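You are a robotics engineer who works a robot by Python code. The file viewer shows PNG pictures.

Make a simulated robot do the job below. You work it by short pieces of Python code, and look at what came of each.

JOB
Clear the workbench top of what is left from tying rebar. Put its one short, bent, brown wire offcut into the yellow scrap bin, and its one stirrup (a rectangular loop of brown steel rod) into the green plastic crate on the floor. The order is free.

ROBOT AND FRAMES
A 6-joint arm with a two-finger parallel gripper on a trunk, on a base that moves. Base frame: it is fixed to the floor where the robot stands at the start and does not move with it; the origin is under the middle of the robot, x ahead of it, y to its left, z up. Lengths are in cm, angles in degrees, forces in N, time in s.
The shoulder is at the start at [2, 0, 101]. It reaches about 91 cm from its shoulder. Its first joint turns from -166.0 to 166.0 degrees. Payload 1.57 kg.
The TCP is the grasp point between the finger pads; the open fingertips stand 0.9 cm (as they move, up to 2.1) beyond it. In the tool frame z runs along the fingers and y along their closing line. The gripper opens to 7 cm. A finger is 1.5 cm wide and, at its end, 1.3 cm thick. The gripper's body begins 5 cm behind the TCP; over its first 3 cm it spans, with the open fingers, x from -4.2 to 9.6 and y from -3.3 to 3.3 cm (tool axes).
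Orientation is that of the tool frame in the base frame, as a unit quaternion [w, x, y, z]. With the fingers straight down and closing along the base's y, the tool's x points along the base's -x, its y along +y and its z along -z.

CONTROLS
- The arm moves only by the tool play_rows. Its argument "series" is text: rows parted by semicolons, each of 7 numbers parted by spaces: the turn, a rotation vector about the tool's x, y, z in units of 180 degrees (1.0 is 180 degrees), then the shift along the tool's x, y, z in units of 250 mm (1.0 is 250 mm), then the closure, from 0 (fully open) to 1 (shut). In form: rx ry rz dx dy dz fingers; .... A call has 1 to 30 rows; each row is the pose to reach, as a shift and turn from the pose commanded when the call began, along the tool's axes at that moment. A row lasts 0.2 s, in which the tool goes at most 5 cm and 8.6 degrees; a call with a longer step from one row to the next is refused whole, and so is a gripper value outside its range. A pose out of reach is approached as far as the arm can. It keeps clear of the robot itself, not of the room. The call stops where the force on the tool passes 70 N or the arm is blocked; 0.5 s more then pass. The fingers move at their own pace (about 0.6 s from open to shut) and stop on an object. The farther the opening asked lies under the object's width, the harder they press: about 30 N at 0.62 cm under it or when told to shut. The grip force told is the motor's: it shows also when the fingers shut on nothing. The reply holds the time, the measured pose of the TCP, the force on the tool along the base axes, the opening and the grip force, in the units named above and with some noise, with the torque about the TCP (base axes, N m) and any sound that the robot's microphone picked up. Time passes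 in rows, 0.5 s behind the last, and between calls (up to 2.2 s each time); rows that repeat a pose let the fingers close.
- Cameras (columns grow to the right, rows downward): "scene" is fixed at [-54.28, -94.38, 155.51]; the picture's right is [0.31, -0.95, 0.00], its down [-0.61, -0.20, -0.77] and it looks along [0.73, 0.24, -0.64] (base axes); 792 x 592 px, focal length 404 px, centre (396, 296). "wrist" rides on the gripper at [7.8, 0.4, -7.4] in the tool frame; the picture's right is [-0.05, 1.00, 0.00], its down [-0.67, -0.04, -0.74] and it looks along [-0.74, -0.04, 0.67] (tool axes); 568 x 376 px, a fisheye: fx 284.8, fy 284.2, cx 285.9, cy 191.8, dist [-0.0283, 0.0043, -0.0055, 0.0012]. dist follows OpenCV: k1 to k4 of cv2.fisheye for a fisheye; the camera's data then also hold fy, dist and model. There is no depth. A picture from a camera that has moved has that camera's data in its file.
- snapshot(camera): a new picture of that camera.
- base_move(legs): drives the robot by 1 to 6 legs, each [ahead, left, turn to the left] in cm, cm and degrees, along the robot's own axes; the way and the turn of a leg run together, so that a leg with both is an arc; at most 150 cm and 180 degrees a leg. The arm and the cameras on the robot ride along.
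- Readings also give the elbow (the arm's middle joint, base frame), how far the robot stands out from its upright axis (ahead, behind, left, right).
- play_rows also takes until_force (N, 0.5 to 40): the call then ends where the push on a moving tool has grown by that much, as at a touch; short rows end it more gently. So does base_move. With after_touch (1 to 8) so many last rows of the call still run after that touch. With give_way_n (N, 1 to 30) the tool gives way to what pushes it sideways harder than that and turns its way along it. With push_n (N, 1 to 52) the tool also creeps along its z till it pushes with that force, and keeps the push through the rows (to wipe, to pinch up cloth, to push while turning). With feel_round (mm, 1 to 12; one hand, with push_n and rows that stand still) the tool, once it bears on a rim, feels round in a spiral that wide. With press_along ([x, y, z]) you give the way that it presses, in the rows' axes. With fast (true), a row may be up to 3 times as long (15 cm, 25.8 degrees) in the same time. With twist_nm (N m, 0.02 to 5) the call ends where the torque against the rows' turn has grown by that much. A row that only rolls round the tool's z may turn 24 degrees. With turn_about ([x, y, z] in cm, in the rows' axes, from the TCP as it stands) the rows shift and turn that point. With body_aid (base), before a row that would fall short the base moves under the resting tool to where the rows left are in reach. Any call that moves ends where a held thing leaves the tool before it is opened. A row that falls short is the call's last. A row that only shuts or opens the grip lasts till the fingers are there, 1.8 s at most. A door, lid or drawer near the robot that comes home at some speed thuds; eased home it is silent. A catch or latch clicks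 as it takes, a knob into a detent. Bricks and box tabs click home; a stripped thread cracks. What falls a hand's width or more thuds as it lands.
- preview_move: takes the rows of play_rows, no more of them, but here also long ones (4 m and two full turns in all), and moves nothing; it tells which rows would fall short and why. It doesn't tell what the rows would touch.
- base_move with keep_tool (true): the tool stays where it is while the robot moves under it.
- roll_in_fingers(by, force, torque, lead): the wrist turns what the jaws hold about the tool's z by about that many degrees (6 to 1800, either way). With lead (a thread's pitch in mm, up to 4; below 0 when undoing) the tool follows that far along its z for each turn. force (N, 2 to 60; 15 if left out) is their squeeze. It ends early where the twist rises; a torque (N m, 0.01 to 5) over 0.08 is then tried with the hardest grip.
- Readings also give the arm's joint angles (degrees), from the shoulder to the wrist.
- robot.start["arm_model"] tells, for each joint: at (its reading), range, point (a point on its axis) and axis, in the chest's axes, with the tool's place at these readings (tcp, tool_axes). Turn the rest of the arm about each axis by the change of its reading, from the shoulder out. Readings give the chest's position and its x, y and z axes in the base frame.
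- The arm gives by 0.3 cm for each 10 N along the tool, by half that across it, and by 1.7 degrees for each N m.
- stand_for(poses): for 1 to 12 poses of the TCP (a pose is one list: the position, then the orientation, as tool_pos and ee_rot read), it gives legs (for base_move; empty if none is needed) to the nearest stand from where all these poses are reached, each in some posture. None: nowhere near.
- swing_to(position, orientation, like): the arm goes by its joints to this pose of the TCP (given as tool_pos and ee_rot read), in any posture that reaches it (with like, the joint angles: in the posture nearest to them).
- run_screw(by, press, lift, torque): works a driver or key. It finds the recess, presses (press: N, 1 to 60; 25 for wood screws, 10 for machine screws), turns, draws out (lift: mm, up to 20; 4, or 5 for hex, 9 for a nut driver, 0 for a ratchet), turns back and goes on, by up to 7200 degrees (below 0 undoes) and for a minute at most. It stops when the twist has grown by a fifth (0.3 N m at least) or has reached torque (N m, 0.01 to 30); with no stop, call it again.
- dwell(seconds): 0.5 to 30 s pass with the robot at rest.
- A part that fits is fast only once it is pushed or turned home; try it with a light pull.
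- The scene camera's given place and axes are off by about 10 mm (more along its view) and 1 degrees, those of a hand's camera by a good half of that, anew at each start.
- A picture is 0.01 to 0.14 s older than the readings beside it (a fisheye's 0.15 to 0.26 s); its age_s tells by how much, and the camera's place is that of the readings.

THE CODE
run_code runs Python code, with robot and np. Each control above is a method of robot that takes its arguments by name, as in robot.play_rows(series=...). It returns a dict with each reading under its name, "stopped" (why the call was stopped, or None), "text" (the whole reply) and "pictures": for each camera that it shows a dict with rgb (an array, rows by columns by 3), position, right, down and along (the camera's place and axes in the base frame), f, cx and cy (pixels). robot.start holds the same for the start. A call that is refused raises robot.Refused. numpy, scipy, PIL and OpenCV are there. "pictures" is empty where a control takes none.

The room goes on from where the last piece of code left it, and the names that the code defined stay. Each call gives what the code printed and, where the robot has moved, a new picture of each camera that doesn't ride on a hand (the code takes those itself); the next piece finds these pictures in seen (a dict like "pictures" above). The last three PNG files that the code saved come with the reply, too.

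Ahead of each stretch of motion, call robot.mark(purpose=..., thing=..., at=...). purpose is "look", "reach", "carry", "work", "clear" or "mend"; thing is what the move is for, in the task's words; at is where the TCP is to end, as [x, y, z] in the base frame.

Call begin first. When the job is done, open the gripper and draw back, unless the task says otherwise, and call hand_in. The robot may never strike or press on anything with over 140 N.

Request:
begin()

```text
The code runs in /workdir/runs/start0.
clock: 0.0
tool_pos: [0.35, -41.14, 121.87]
ee_rot: [0.0, 0.0, 1.0, 0.0]
wrist_force: [0.1, -0.1, 0.6]
moment: [0.01, -0.01, -0.01]
gripper_width: 6.96
gripper_force: 0.1
joint angles: [92.2, 2.3, 0.0, 87.3, 0.0, 90.3, -92.2]
elbow: [1.84, -5.33, 136.96]
robot x, y, heading: [-0.05, 0.18, 0.2]
stands out: [32.6, 32.6, 28.8, 46.4]
chest position: [-0.08, -0.03, 100.85]
chest axes: [[1.0, 0.0, -0.0001], [0.0, 1.0, 0.0005], [0.0001, -0.0005, 1.0]]
at 0 s; pictures: scene
```

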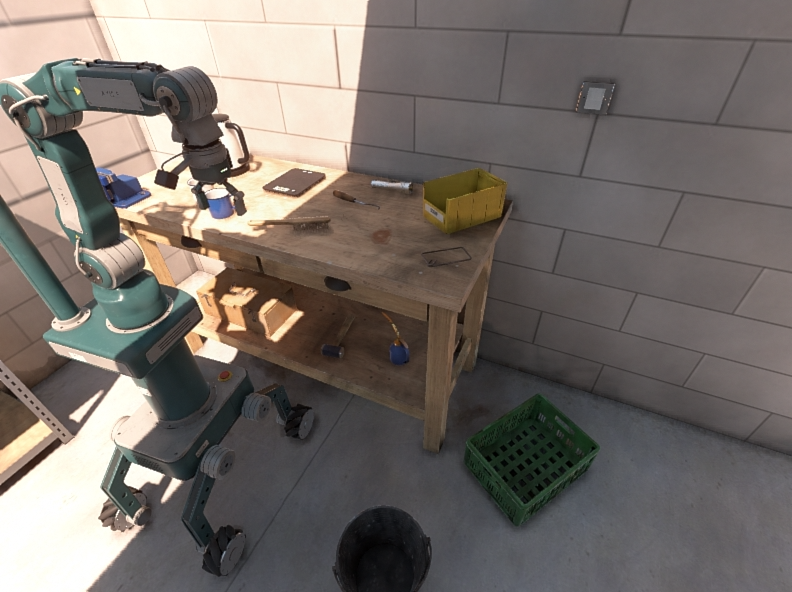

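```python
from PIL import Image
import cv2
s=robot.start
for k,v in s.items():
    if k not in('pictures',): print(k, v)
for c,p in s['pictures'].items():
    print(c,{k:v for k,v in p.items() if k!='rgb'})
p=s['pictures']['scene']
im=Image.fromarray(p['rgb'])
im.crop((300,140,540,320)).resize((1440,1080),Image.LANCZOS).save('a.png')
im.crop((90,120,350,300)).resize((1430,990),Image.LANCZOS).save('b.png')
w=robot.snapshot(camera='wrist')
print(w['text'])
print({k:v for k,v in w['pictures']['wrist'].items() if k!='rgb'})
Image.fromarray(w['pictures']['wrist']['rgb']).resize((1136,752),Image.LANCZOS).save('c.png')
```

```text
stopped None
text clock: 0.0
tool_pos: [0.35, -41.14, 121.87]
ee_rot: [0.0, 0.0, 1.0, 0.0]
wrist_force: [0.1, -0.1, 0.6]
moment: [0.01, -0.01, -0.01]
gripper_width: 6.96
gripper_force: 0.1
joint angles: [92.2, 2.3, 0.0, 87.3, 0.0, 90.3, -92.2]
elbow: [1.84, -5.33, 136.96]
robot x, y, heading: [-0.05, 0.18, 0.2]
stands out: [32.6, 32.6, 28.8, 46.4]
chest position: [-0.08, -0.03, 100.85]
chest axes: [[1.0, 0.0, -0.0001], [0.0, 1.0, 0.0005], [0.0001, -0.0005, 1.0]]
clock 0.0
tool_pos [0.35, -41.14, 121.87]
ee_rot [0.0, 0.0, 1.0, 0.0]
wrist_force [0.1, -0.1, 0.6]
moment [0.01, -0.01, -0.01]
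gripper_width 6.96
gripper_force 0.1
joint angles [92.2, 2.3, 0.0, 87.3, 0.0, 90.3, -92.2]
elbow [1.84, -5.33, 136.96]
robot x, y, heading [-0.05, 0.18, 0.2]
stands out [32.6, 32.6, 28.8, 46.4]
chest position [-0.08, -0.03, 100.85]
chest axes [[1.0, 0.0, -0.0001], [0.0, 1.0, 0.0005], [0.0001, -0.0005, 1.0]]
arm_model {'at': [92.19, 2.33, 0.0, 87.34, 0.01, 90.29, -92.2], 'range': [[-164.0, 164.0], [-84.0, 118.0], [0.0, 0.0], [2.0, 147.0], [-164.0, 164.0], [-115.0, 115.0], [-172.0, 172.0]], 'point': [[2.0, 0.04, -16.64], [1.99, 0.05, 0.11], [1.98, -0.38, 10.97], [1.79, -5.19, 36.15], [1.35, -16.61, 40.02], [0.42, -40.92, 40.18], [0.42, -40.93, 33.18]], 'axis': [[0.0001, -0.0005, -1.0], [0.9993, -0.0383, 0.0001], [0.0, 0.0, 0.0], [0.9993, -0.0383, 0.0001], [-0.0383, -0.9992, 0.0064], [0.9993, -0.0383, 0.0002], [0.0002, -0.0013, -1.0]], 'slides': [False, False, False, False, False, False, False], 'tcp': [0.42, -40.95, 21.07], 'tool_axes': [[-1.0, -0.0001, -0.0002], [-0.0001, 1.0, -0.0013], [0.0002, -0.0013, -1.0]]}
scene {'position': array([-54.28, -94.38, 155.51]), 'right': array([ 0.3081, -0.9514,  0.    ]), 'down': array([-0.6068, -0.1965, -0.7702]), 'along': array([ 0.7327,  0.2373, -0.6379]), 'f': 404.0, 'cx': 396.0, 'cy': 296.0, 'age_s': 0.038}
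wrist {'position': array([ -7.39, -40.68, 129.16]), 'right': array([0.053 , 0.9986, 0.    ]), 'down': array([ 0.6667, -0.0354,  0.7446]), 'along': array([ 0.7435, -0.0395, -0.6676]), 'f': 284.8, 'cx': 285.9, 'cy': 191.8, 'fy': 284.2, 'dist': array([-0.0283,  0.0043, -0.0055,  0.0012]), 'model': 'fisheye', 'age_s': 0.16}
taken
{'position': array([ -7.39, -40.68, 129.16]), 'right': array([0.053 , 0.9986, 0.    ]), 'down': array([ 0.6667, -0.0354,  0.7446]), 'along': array([ 0.7435, -0.0395, -0.6676]), 'f': 284.8, 'cx': 285.9, 'cy': 191.8, 'fy': 284.2, 'dist': array([-0.0283,  0.0043, -0.0055,  0.0012]), 'model': 'fisheye', 'age_s': 0.16}
at 0 s; pictures: a.png, b.png, c.png
```

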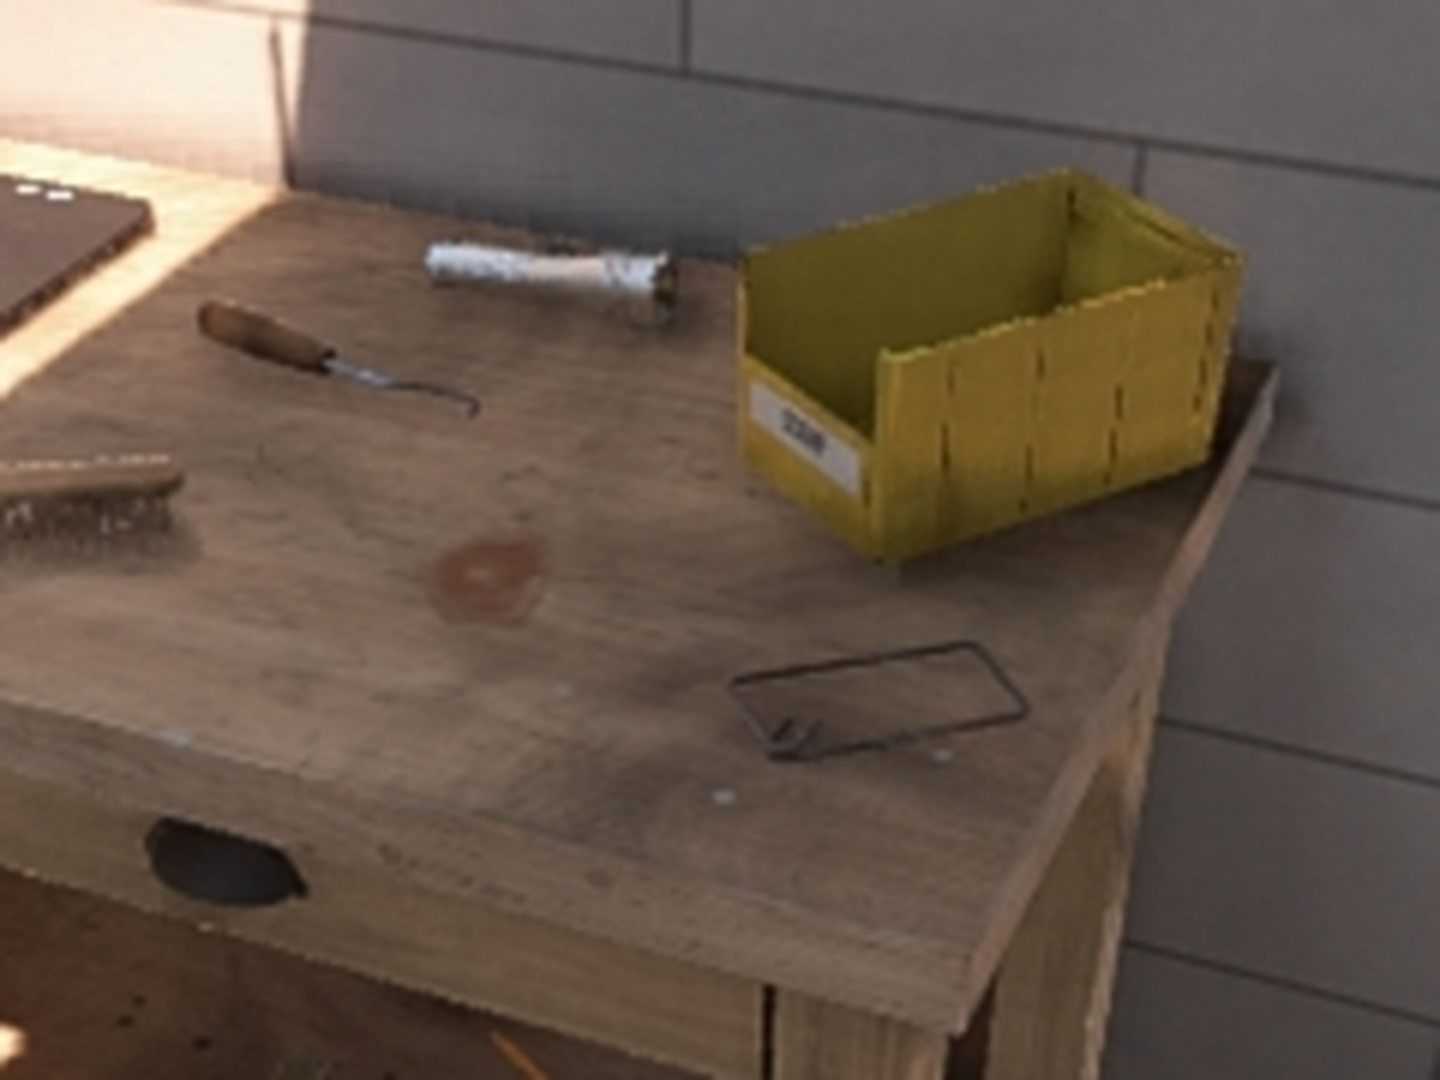

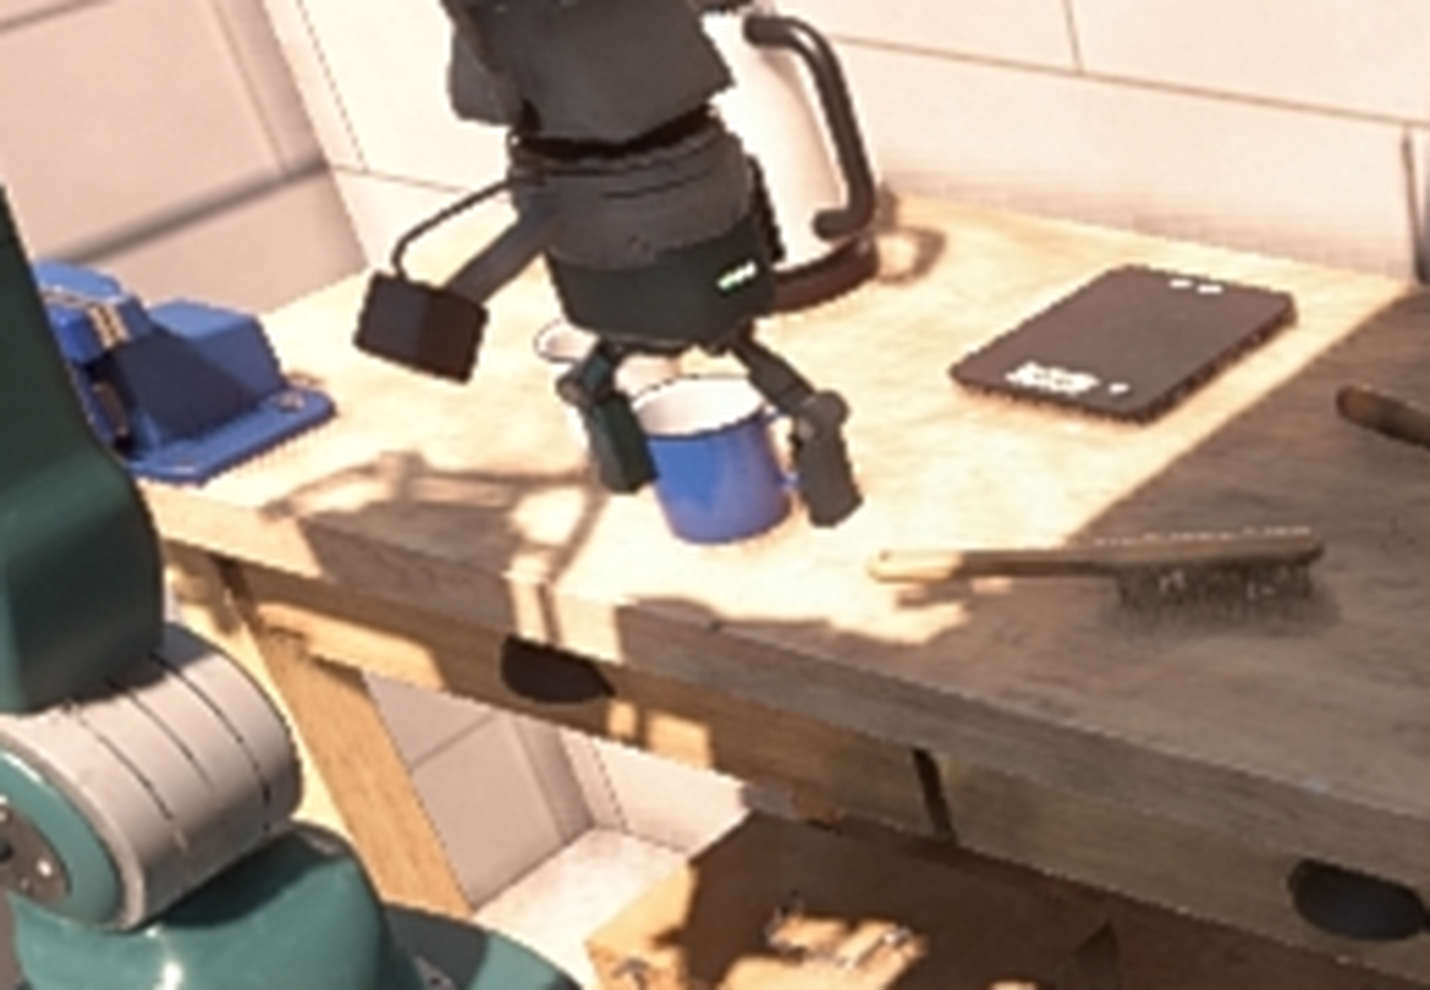

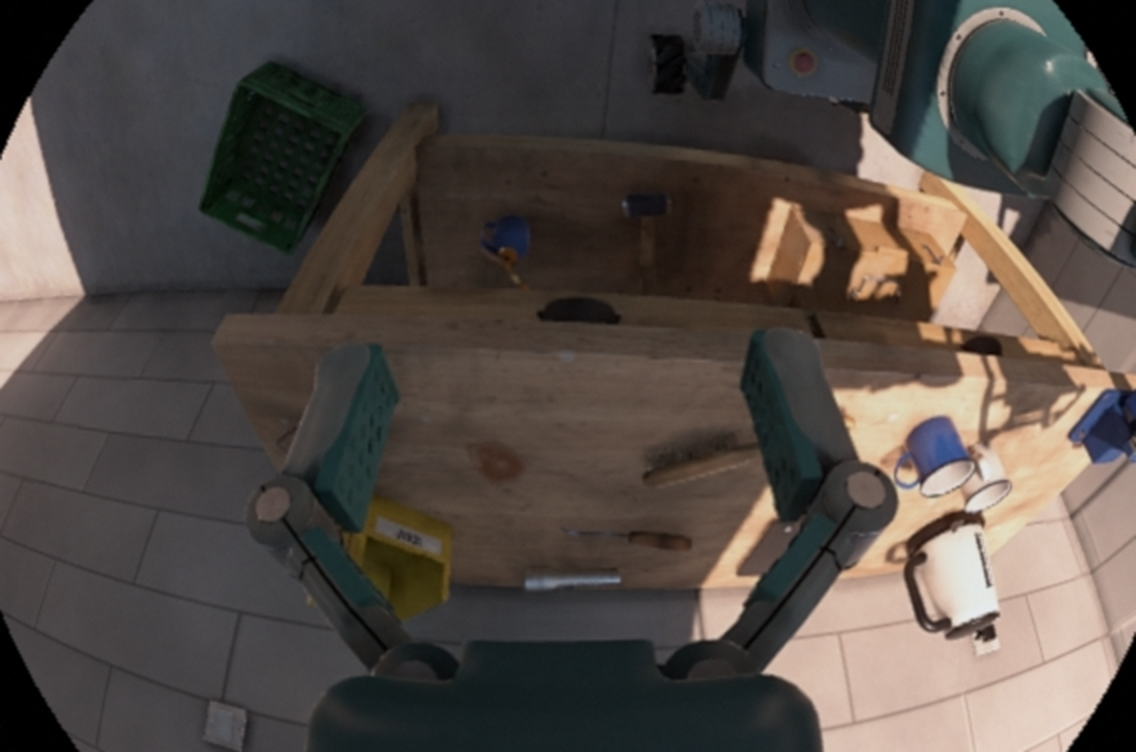

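```python
def avg(cam,n=8):
    ps=[robot.snapshot(camera=cam)['pictures'][cam] for _ in range(n)]
    p=dict(ps[-1]); p['rgb']=np.mean([q['rgb'].astype(float) for q in ps],0).round().astype(np.uint8)
    return p
S0=avg('scene'); W0=avg('wrist')
def crop(p,box,k,name,gamma=1.0,rot=False):
    a=(255*(p['rgb']/255.)**gamma).astype(np.uint8)
    im=Image.fromarray(a).crop(box)
    im=im.resize((int(im.width*k),int(im.height*k)),Image.BICUBIC)
    if rot: im=im.rotate(180)
    im.save(name)
crop(S0,(220,150,400,290),8,'a.png')
crop(W0,(170,160,400,310),6,'b.png',0.8)
crop(W0,(380,160,568,330),7,'c.png',1.3)
```

```text
at 0 s; pictures: a.png, b.png, c.png
```

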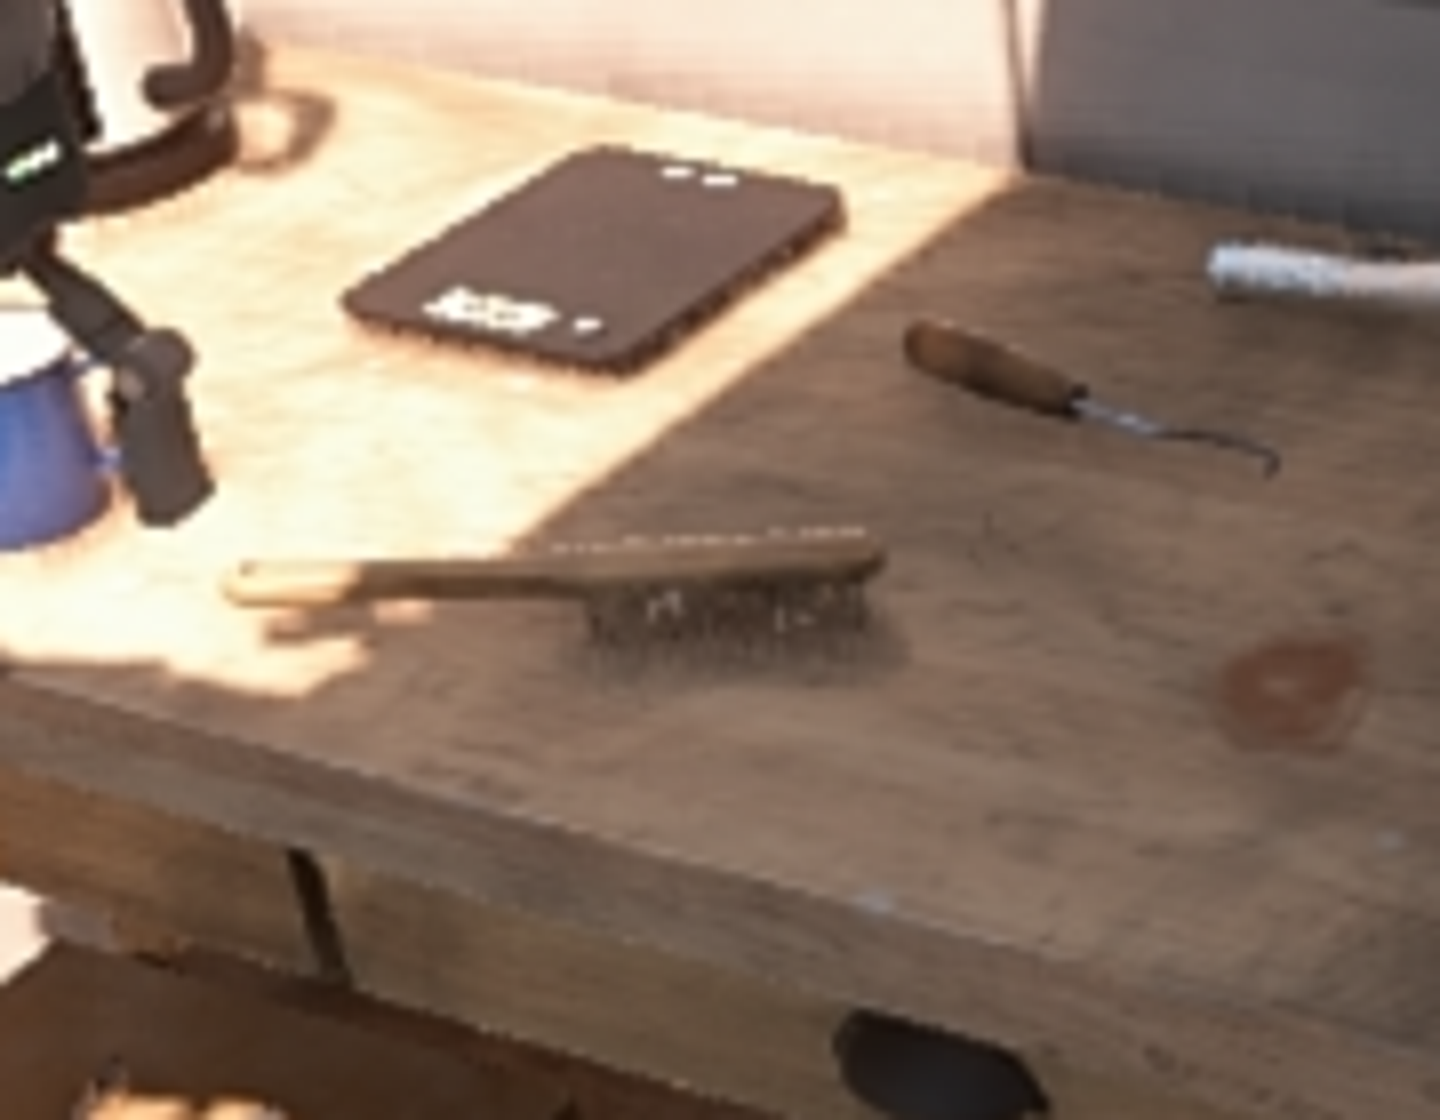

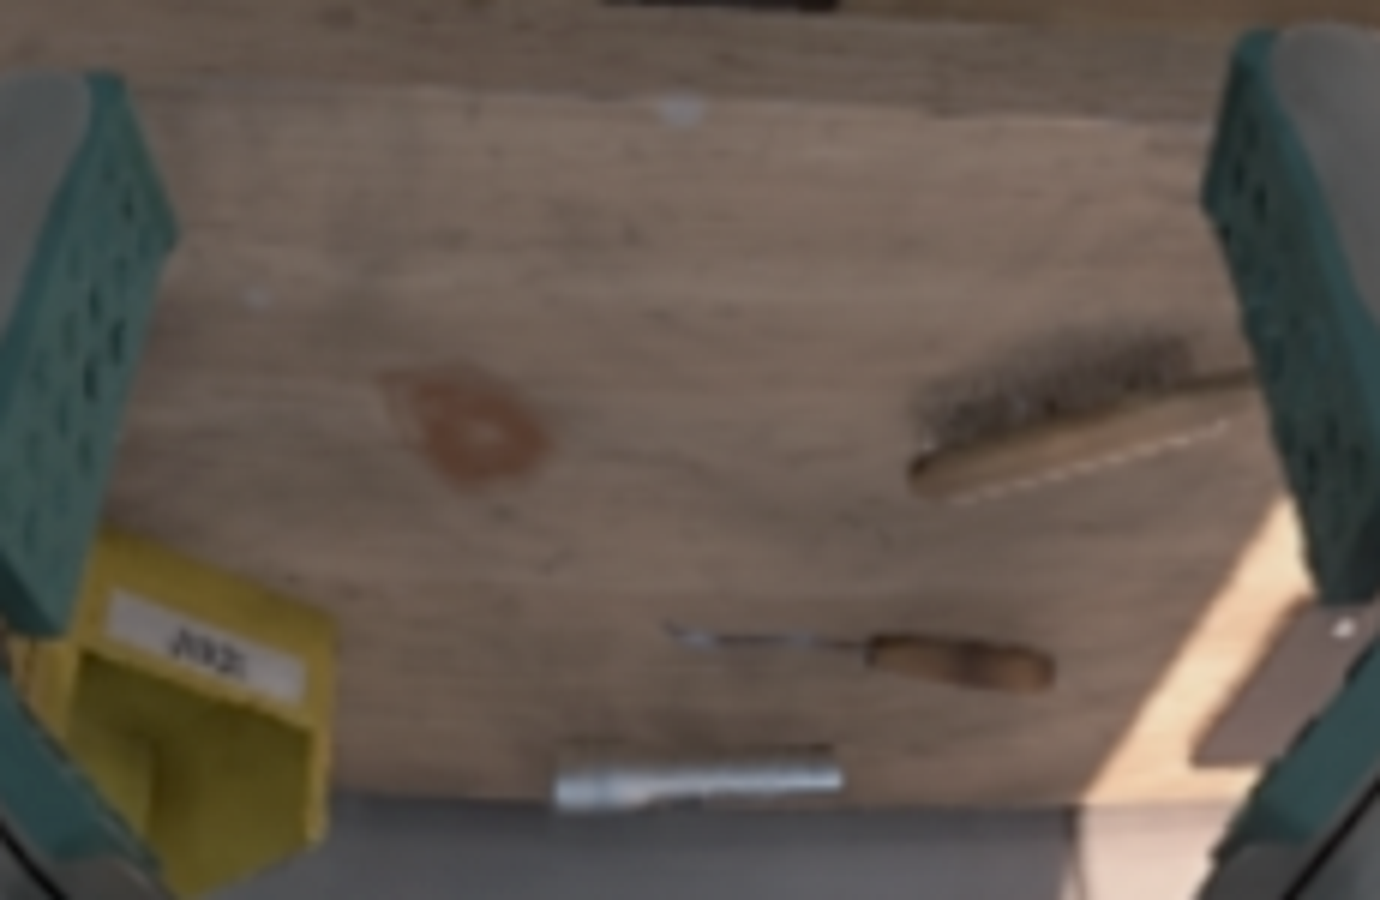

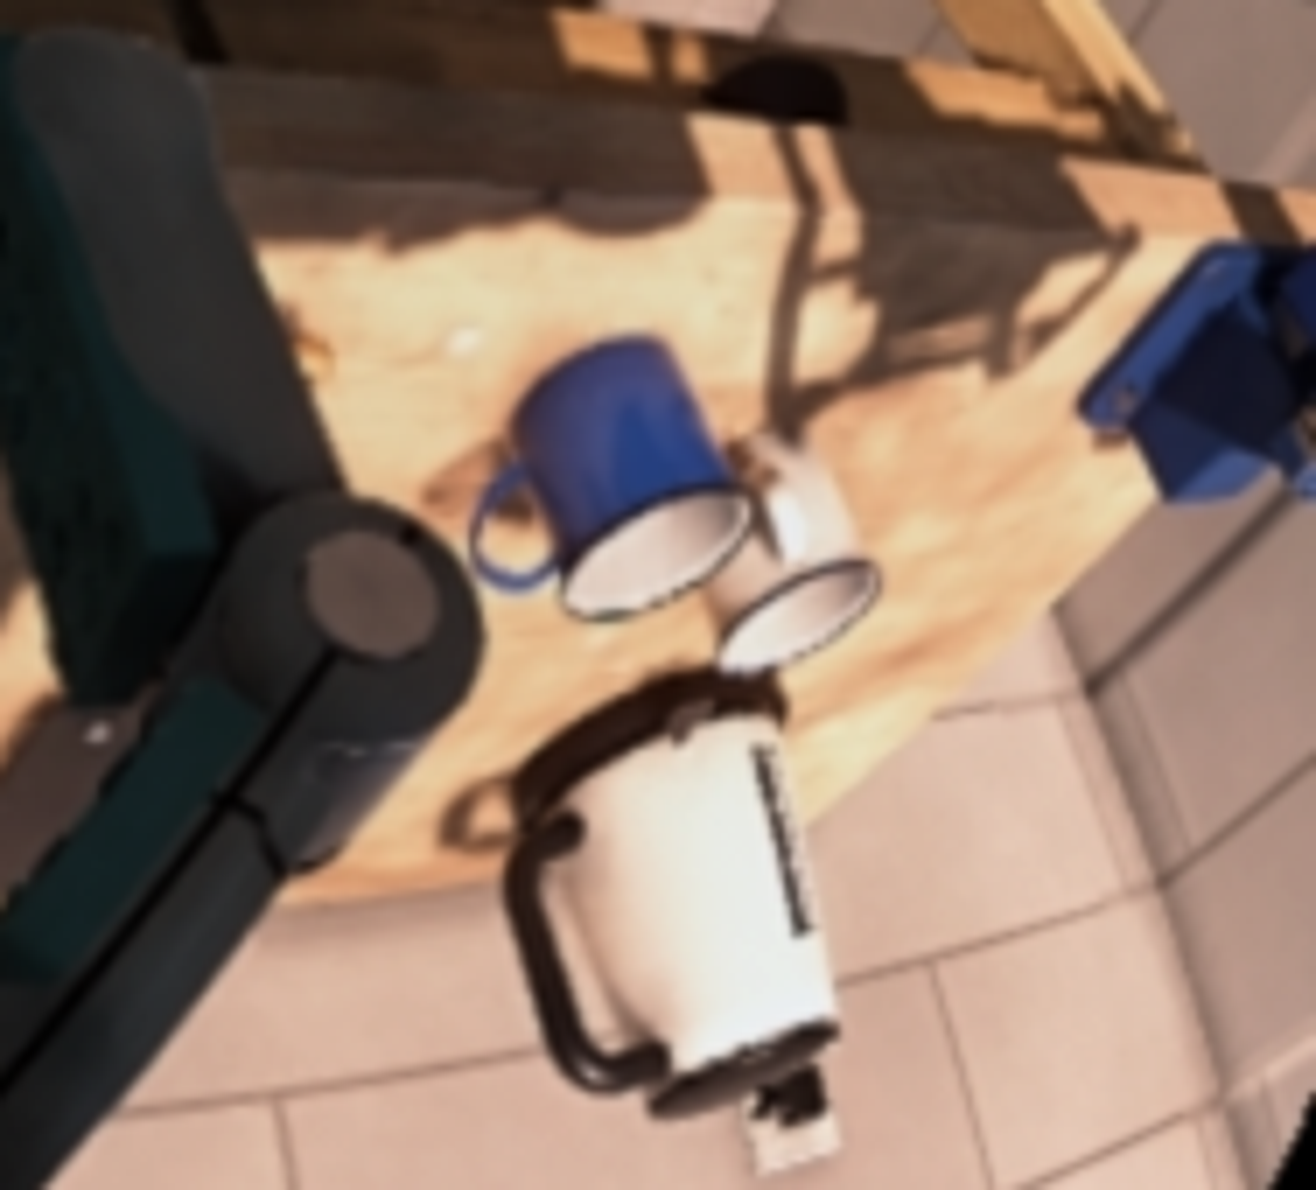

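```python
from scipy.spatial.transform import Rotation as Rot, Slerp
def ray(p,u,v):
    if p.get('model')=='fisheye':
        x=(u-p['cx'])/p['f']; y=(v-p['cy'])/p['fy']; td=np.hypot(x,y); k=p['dist']; t=td
        for _ in range(20):
            t=td/(1+k[0]*t**2+k[1]*t**4+k[2]*t**6+k[3]*t**8)
        s=np.sin(t)/max(td,1e-9); d=np.array([x*s,y*s,np.cos(t)])
    else:
        d=np.array([(u-p['cx'])/p['f'],(v-p['cy'])/p['f'],1.])
    d=d[0]*np.array(p['right'])+d[1]*np.array(p['down'])+d[2]*np.array(p['along'])
    return np.array(p['position'],float), d/np.linalg.norm(d)
def onz(p,u,v,z):
    o,d=ray(p,u,v); return o+d*(z-o[2])/d[2]
def tri(*obs):
    A=np.zeros((3,3));b=np.zeros(3);rs=[ray(*o) for o in obs]
    for o,d in rs:
        M=np.eye(3)-np.outer(d,d);A+=M;b+=M@o
    x=np.linalg.solve(A,b)
    return x,[float(np.linalg.norm(np.cross(x-o,d))) for o,d in rs]
def proj(p,X):
    X=np.asarray(X,float)-np.array(p['position'])
    x=X@np.array(p['right']);y=X@np.array(p['down']);z=X@np.array(p['along'])
    if p.get('model')=='fisheye':
        r=np.hypot(x,y);t=np.arctan2(r,z);k=p['dist'];td=t*(1+k[0]*t**2+k[1]*t**4+k[2]*t**6+k[3]*t**8)
        r=np.maximum(r,1e-9)
        return np.stack([p['cx']+p['f']*td*x/r,p['cy']+p['fy']*td*y/r],-1)
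    return np.stack([p['cx']+p['f']*x/z,p['cy']+p['f']*y/z],-1)
def ortho(p,xr,yr,z,k,name=None,gamma=1.,grid=10,gain=1.):
    xs=np.arange(xr[1],xr[0],-1/k); ys=np.arange(yr[1],yr[0],-1/k)
    X,Y=np.meshgrid(xs,ys,indexing='ij')
    uv=proj(p,np.stack([X,Y,np.full_like(X,z)],-1)).astype(np.float32)
    a=cv2.remap(p['rgb'],uv[...,0]-.5,uv[...,1]-.5,cv2.INTER_CUBIC)
    a=np.clip(255*gain*(a/255.)**gamma,0,255).astype(np.uint8)
    if grid:
        for x in np.arange(np.ceil(xr[0]/grid)*grid,xr[1],grid):
            r=int((xr[1]-x)*k); cv2.line(a,(0,r),(12,r),(0,255,255),1); cv2.putText(a,'%g'%x,(14,r+4),0,0.45,(0,255,255),1)
        for y in np.arange(np.ceil(yr[0]/grid)*grid,yr[1],grid):
            c=int((yr[1]-y)*k); cv2.line(a,(c,0),(c,12),(0,255,255),1); cv2.putText(a,'%g'%y,(c-12,26),0,0.45,(0,255,255),1)
    if name: Image.fromarray(a).save(name)
    return a
np.set_printoptions(precision=2,suppress=True)
for a,b in [((380,236),(250.8,232.2)),((328.7,262.5),(283.8,178.3)),((393.5,255),(213,209.7)),((462,300),(107,171)),((460,312),(112,157.5))]:
    print(tri((S0,*a),(W0,*b)))
for a,b in [((466,443),(181,50)),((538,394),(146,126)),((600,447),(100,103)),((520,510),(134,31))]:
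    print('crate',tri((S0,*a),(W0,*b)))
print(onz(S0,430,451,0),onz(W0,218,53,0))
```

```text
(array([ 55.31, -53.49,  85.85]), [0.9359723583378472, 0.9359723583378448])
(array([ 36.85, -43.39,  84.69]), [0.5487983347898729, 0.5487983347898564])
(array([ 45.33, -61.51,  86.  ]), [0.7010572550462232, 0.7010572550462377])
(array([ 30.08, -85.82,  86.05]), [0.491826663145881, 0.4918266631458842])
(array([ 29.33, -85.78,  82.21]), [0.36123125093333736, 0.3612312509333484])
crate (array([ 31.89, -92.15,   9.51]), [3.7909445061134295, 3.79094450611344])
crate (array([  65.98, -119.46,   12.47]), [0.06053022204994703, 0.060530222049960565])
crate (array([  46.43, -142.58,   13.5 ]), [0.6576084533075354, 0.6576084533075277])
crate (array([  17.12, -116.05,    2.87]), [2.564652525321376, 2.5646525253213945])
[ 33.33 -80.74   0.  ] [ 36.26 -75.19   0.  ]
at 0 s; pictures: none, as the robot has not moved
```

```python
S0=avg('scene',24); W0=avg('wrist',24)
ortho(S0,(25,105),(-95,-15),85.5,14,'a.png',gain=1.5)
ortho(W0,(25,105),(-95,-15),85.5,14,'b.png',gain=1.7)
ortho(S0,(25,115),(-30,80),85.5,11,'c.png',gamma=1.5)
```

```text
at 0 s; pictures: a.png, b.png, c.png
```

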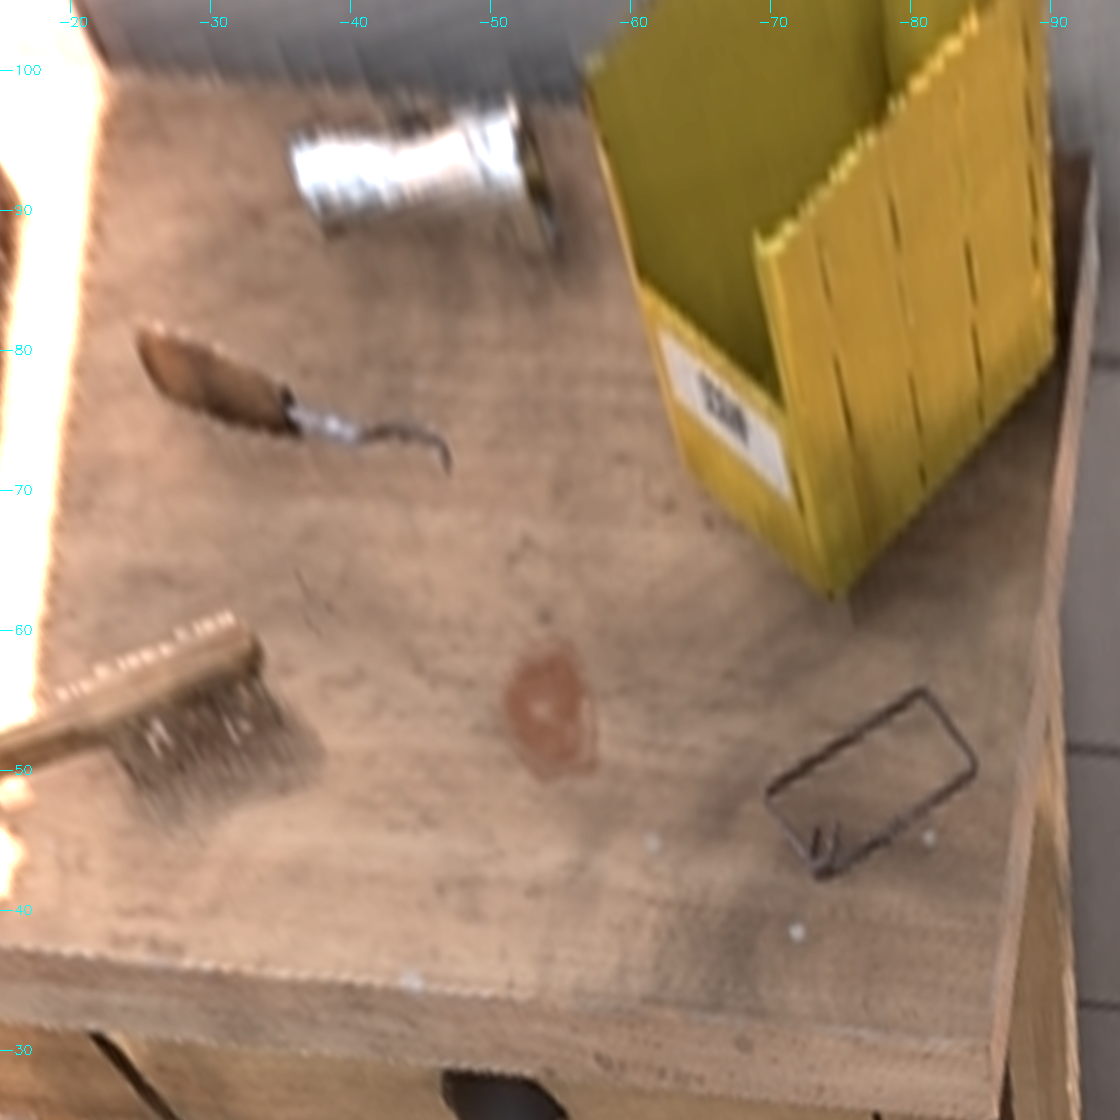

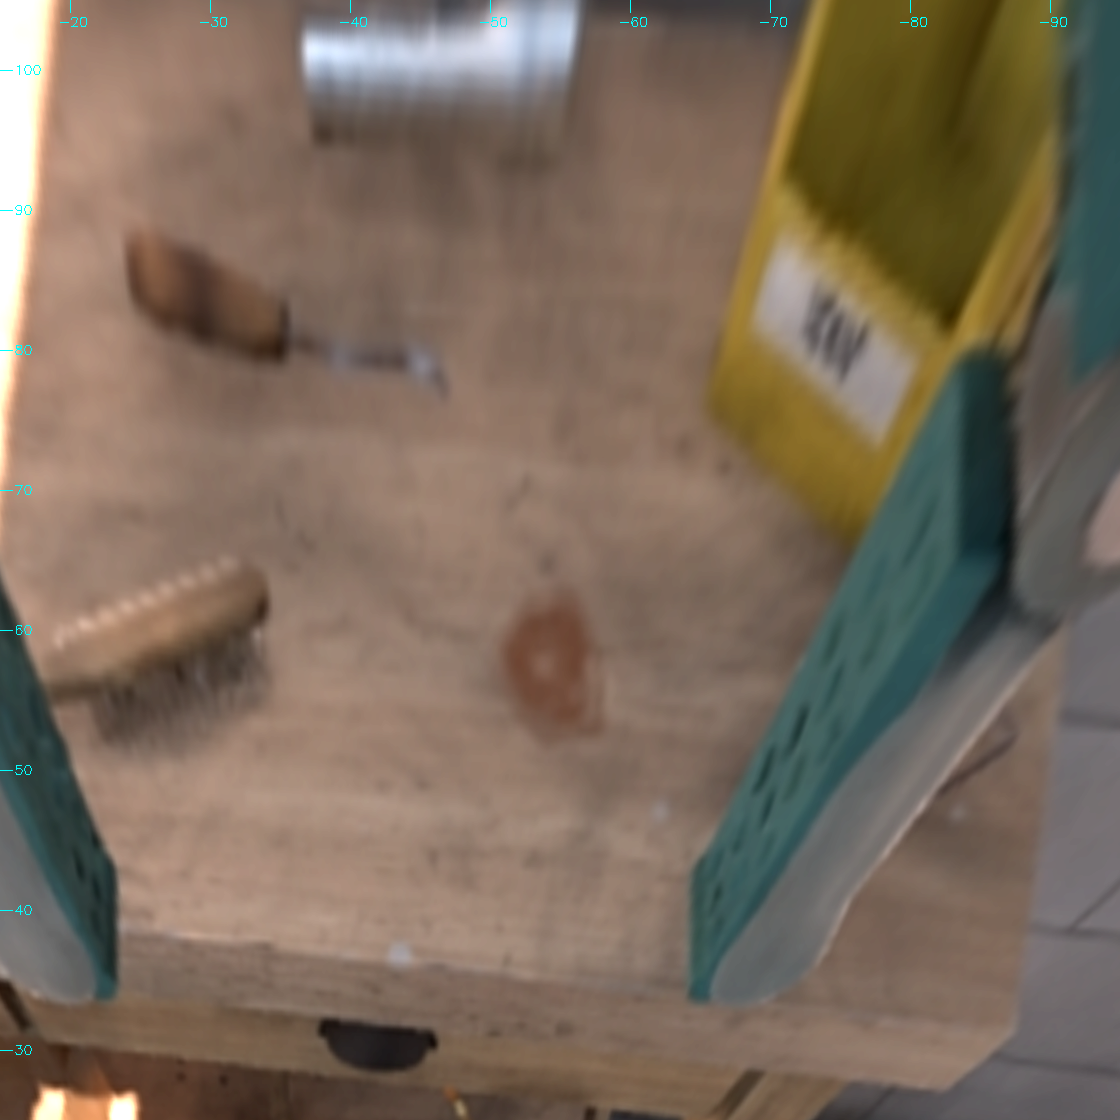

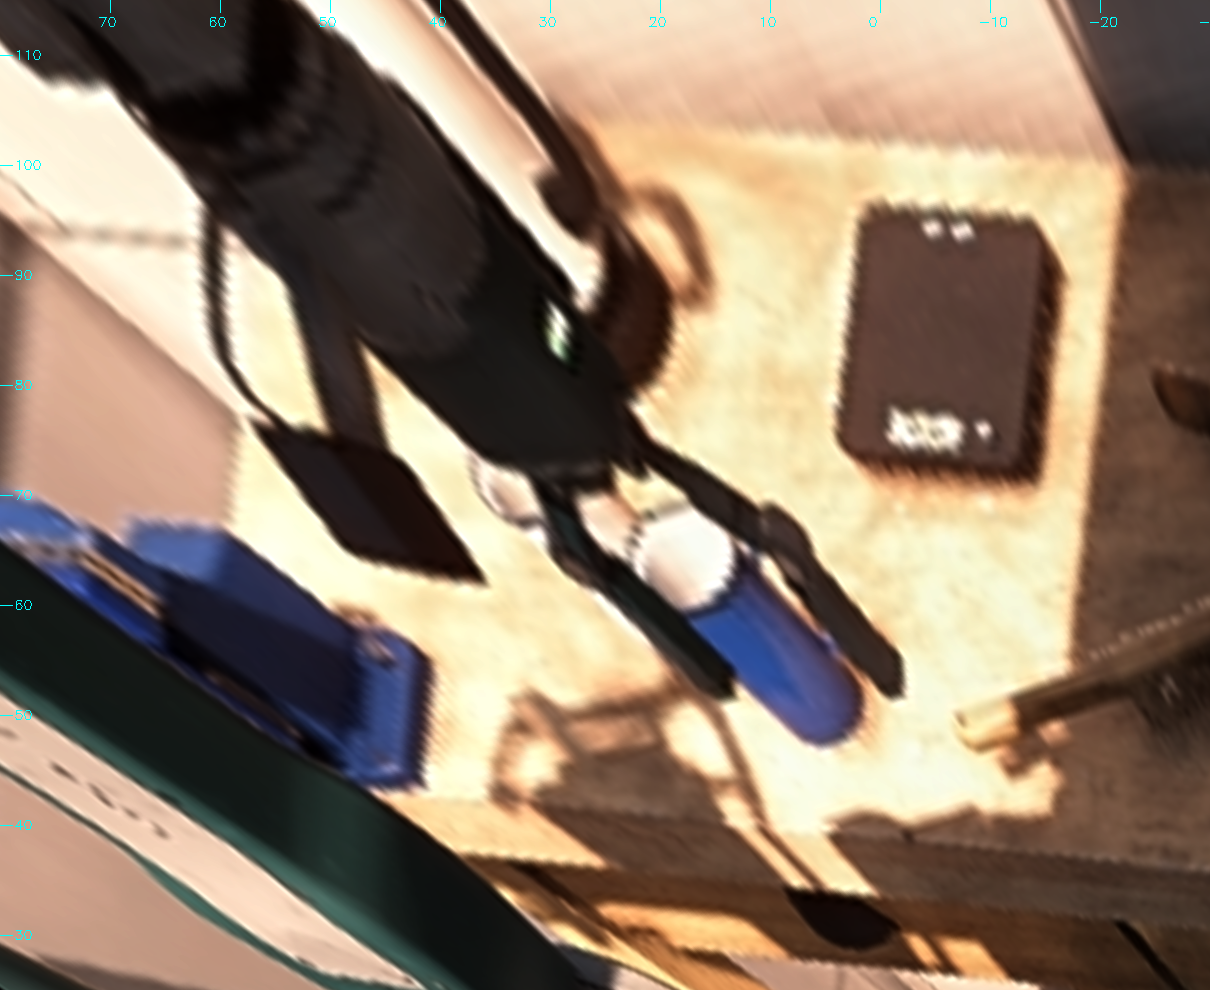

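```python
ortho(S0,(-70,110),(-190,50),0,5,'a.png',gain=1.5,grid=20)
crop(S0,(310,370,620,592),4.5,'b.png',0.7)
ortho(W0,(-30,110),(-190,50),0,5,'c.png',gain=2.2,grid=20)
for z in (22,26,30):
    print(z,[onz(S0,*q,z) for q in [(383,506),(335,565),(431,560)]])
```

```text
22 [array([ -1.9 , -73.06,  22.  ]), array([-21.54, -65.36,  22.  ]), array([-11.83, -91.28,  22.  ])]
26 [array([ -3.47, -73.7 ,  26.  ]), array([-22.53, -66.23,  26.  ]), array([-13.1 , -91.38,  26.  ])]
30 [array([ -5.03, -74.34,  30.  ]), array([-23.51, -67.1 ,  30.  ]), array([-14.37, -91.47,  30.  ])]
at 0 s; pictures: a.png, b.png, c.png
```

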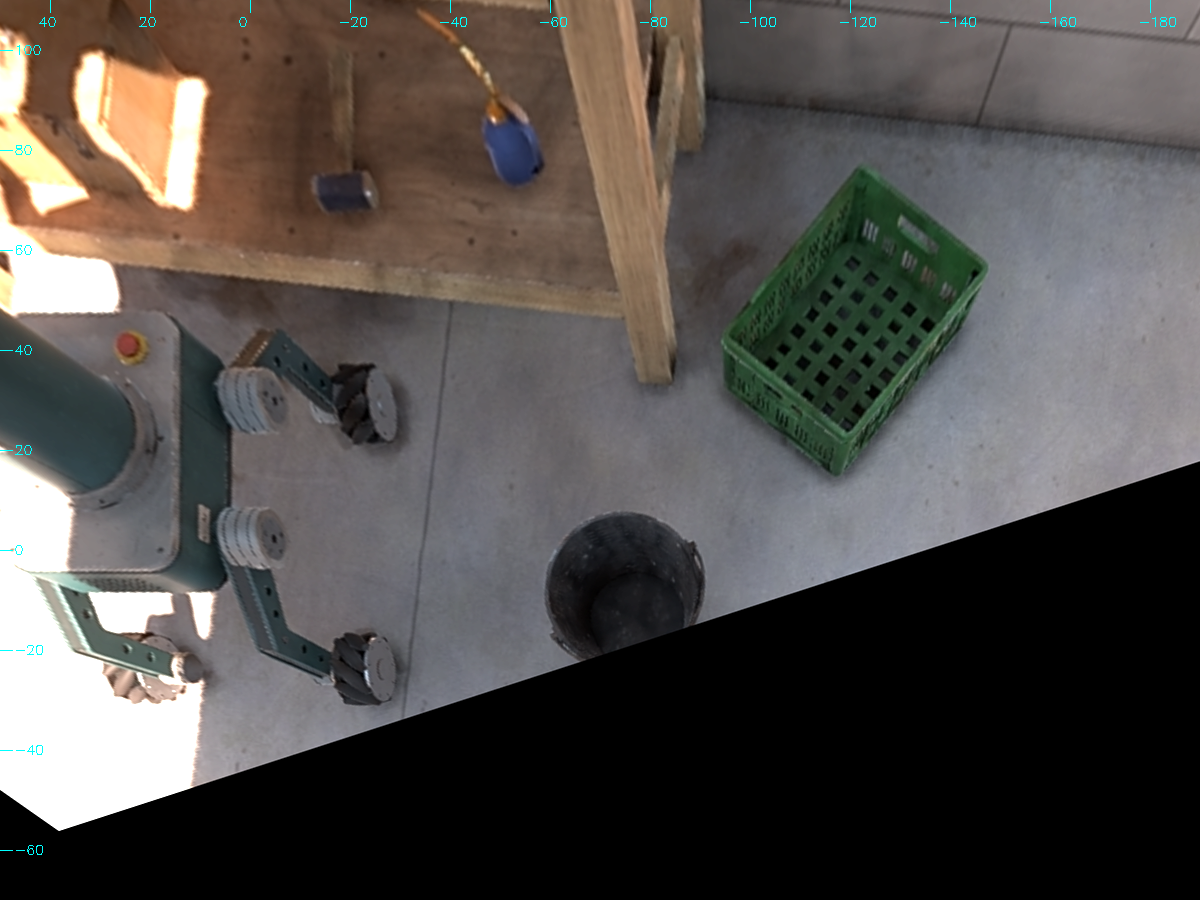

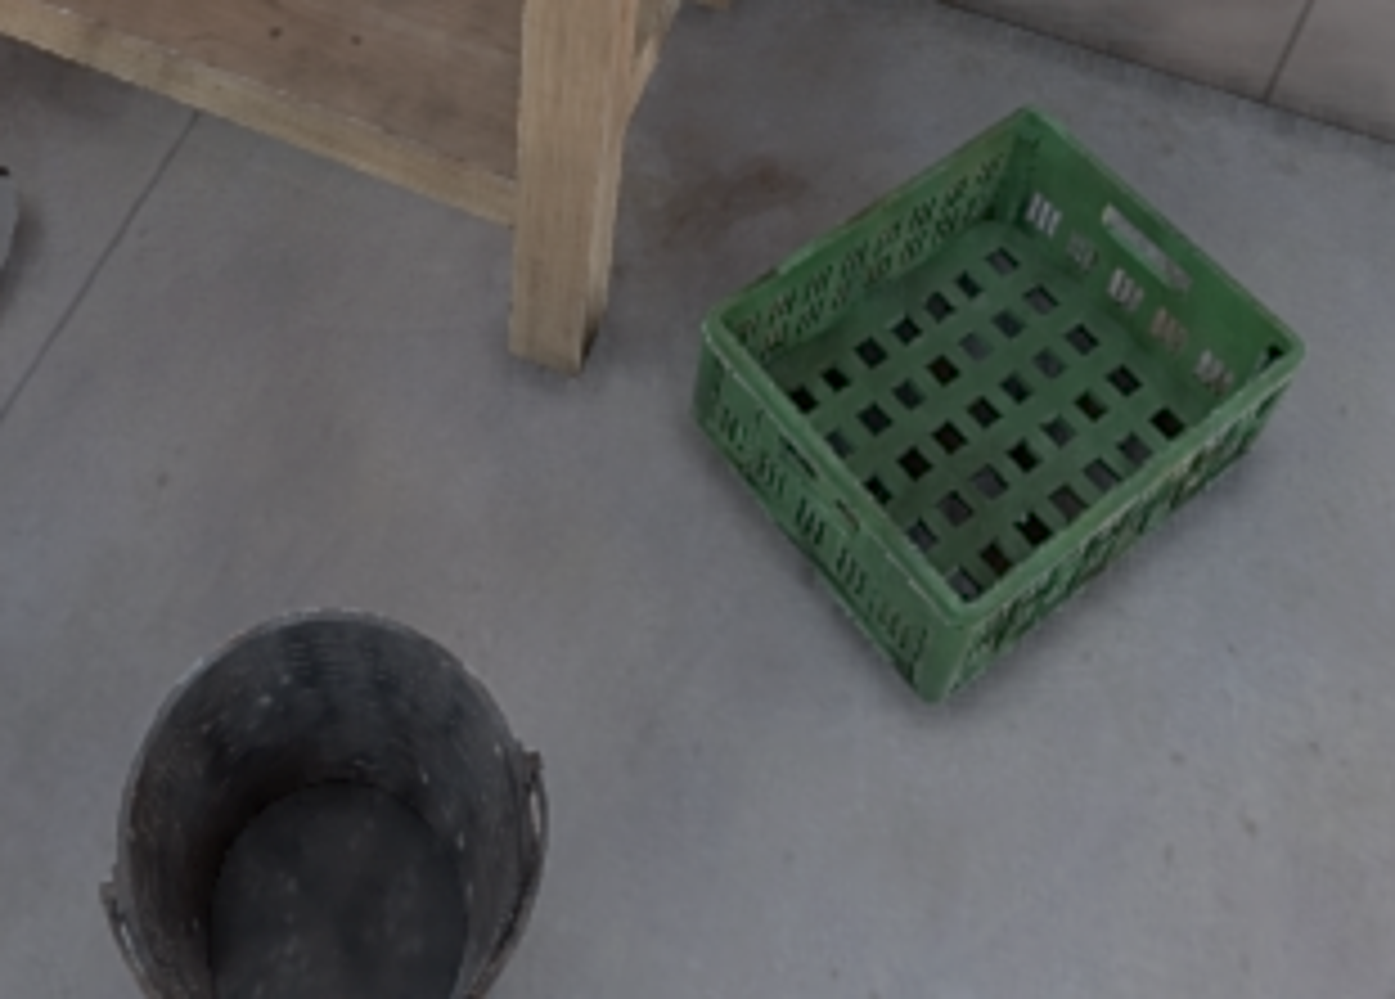

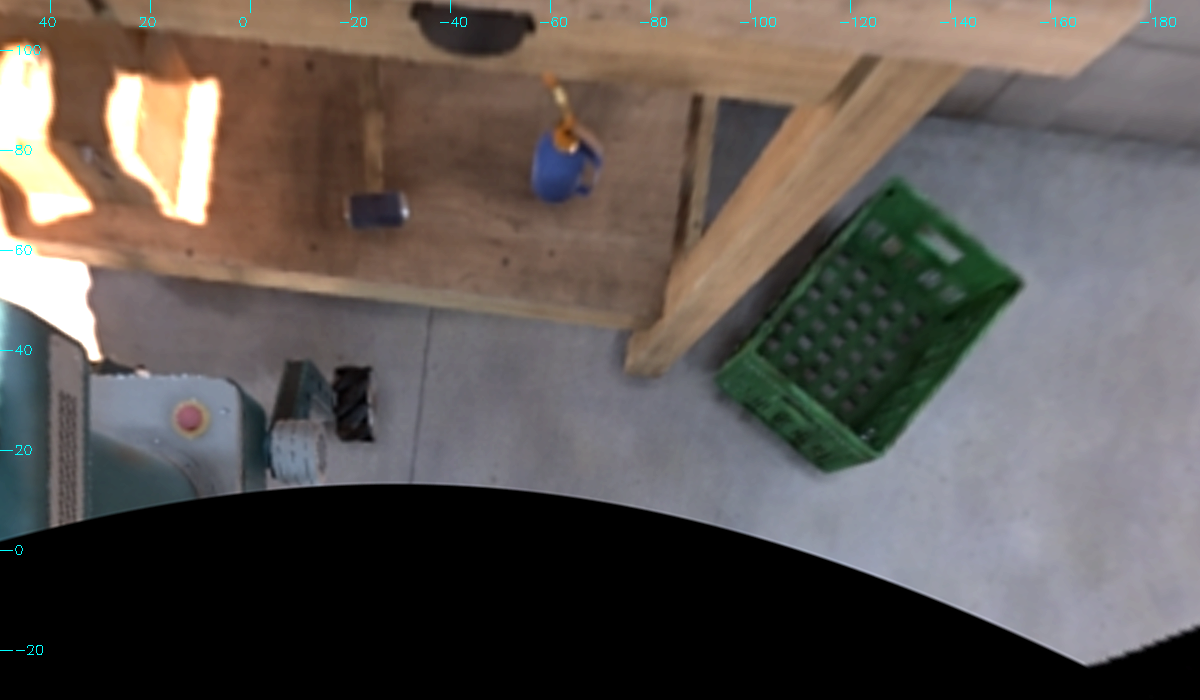

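```python
def enh(p,box,k,name,sig=4,g=5):
    a=p['rgb'].astype(np.float32); b=cv2.GaussianBlur(a,(0,0),sig)
    e=np.clip(128+g*(a-b),0,255).astype(np.uint8)
    im=Image.fromarray(e).crop(box); im.resize((im.width*k,im.height*k),Image.BICUBIC).save(name)
enh(S0,(290,170,510,310),6,'a.png')
crop(S0,(325,200,365,230),24,'b.png')
enh(W0,(190,170,390,300),7,'c.png',g=8)
print(robot.stand_for(poses=[[62,-37,87,0,0,1,0],[49,-77,87,0,0,1,0]])['text'])
print(robot.stand_for(poses=[[41,-118,30,0,0,1,0]])['text'])
```

```text
legs: [[7.5, -37.5, 0.0], [0.0, 0.0, -15.0]]
legs: [[7.5, -112.5, 0.0], [0.0, 0.0, 30.0]]
at 0 s; pictures: scene, a.png, b.png, c.png
```

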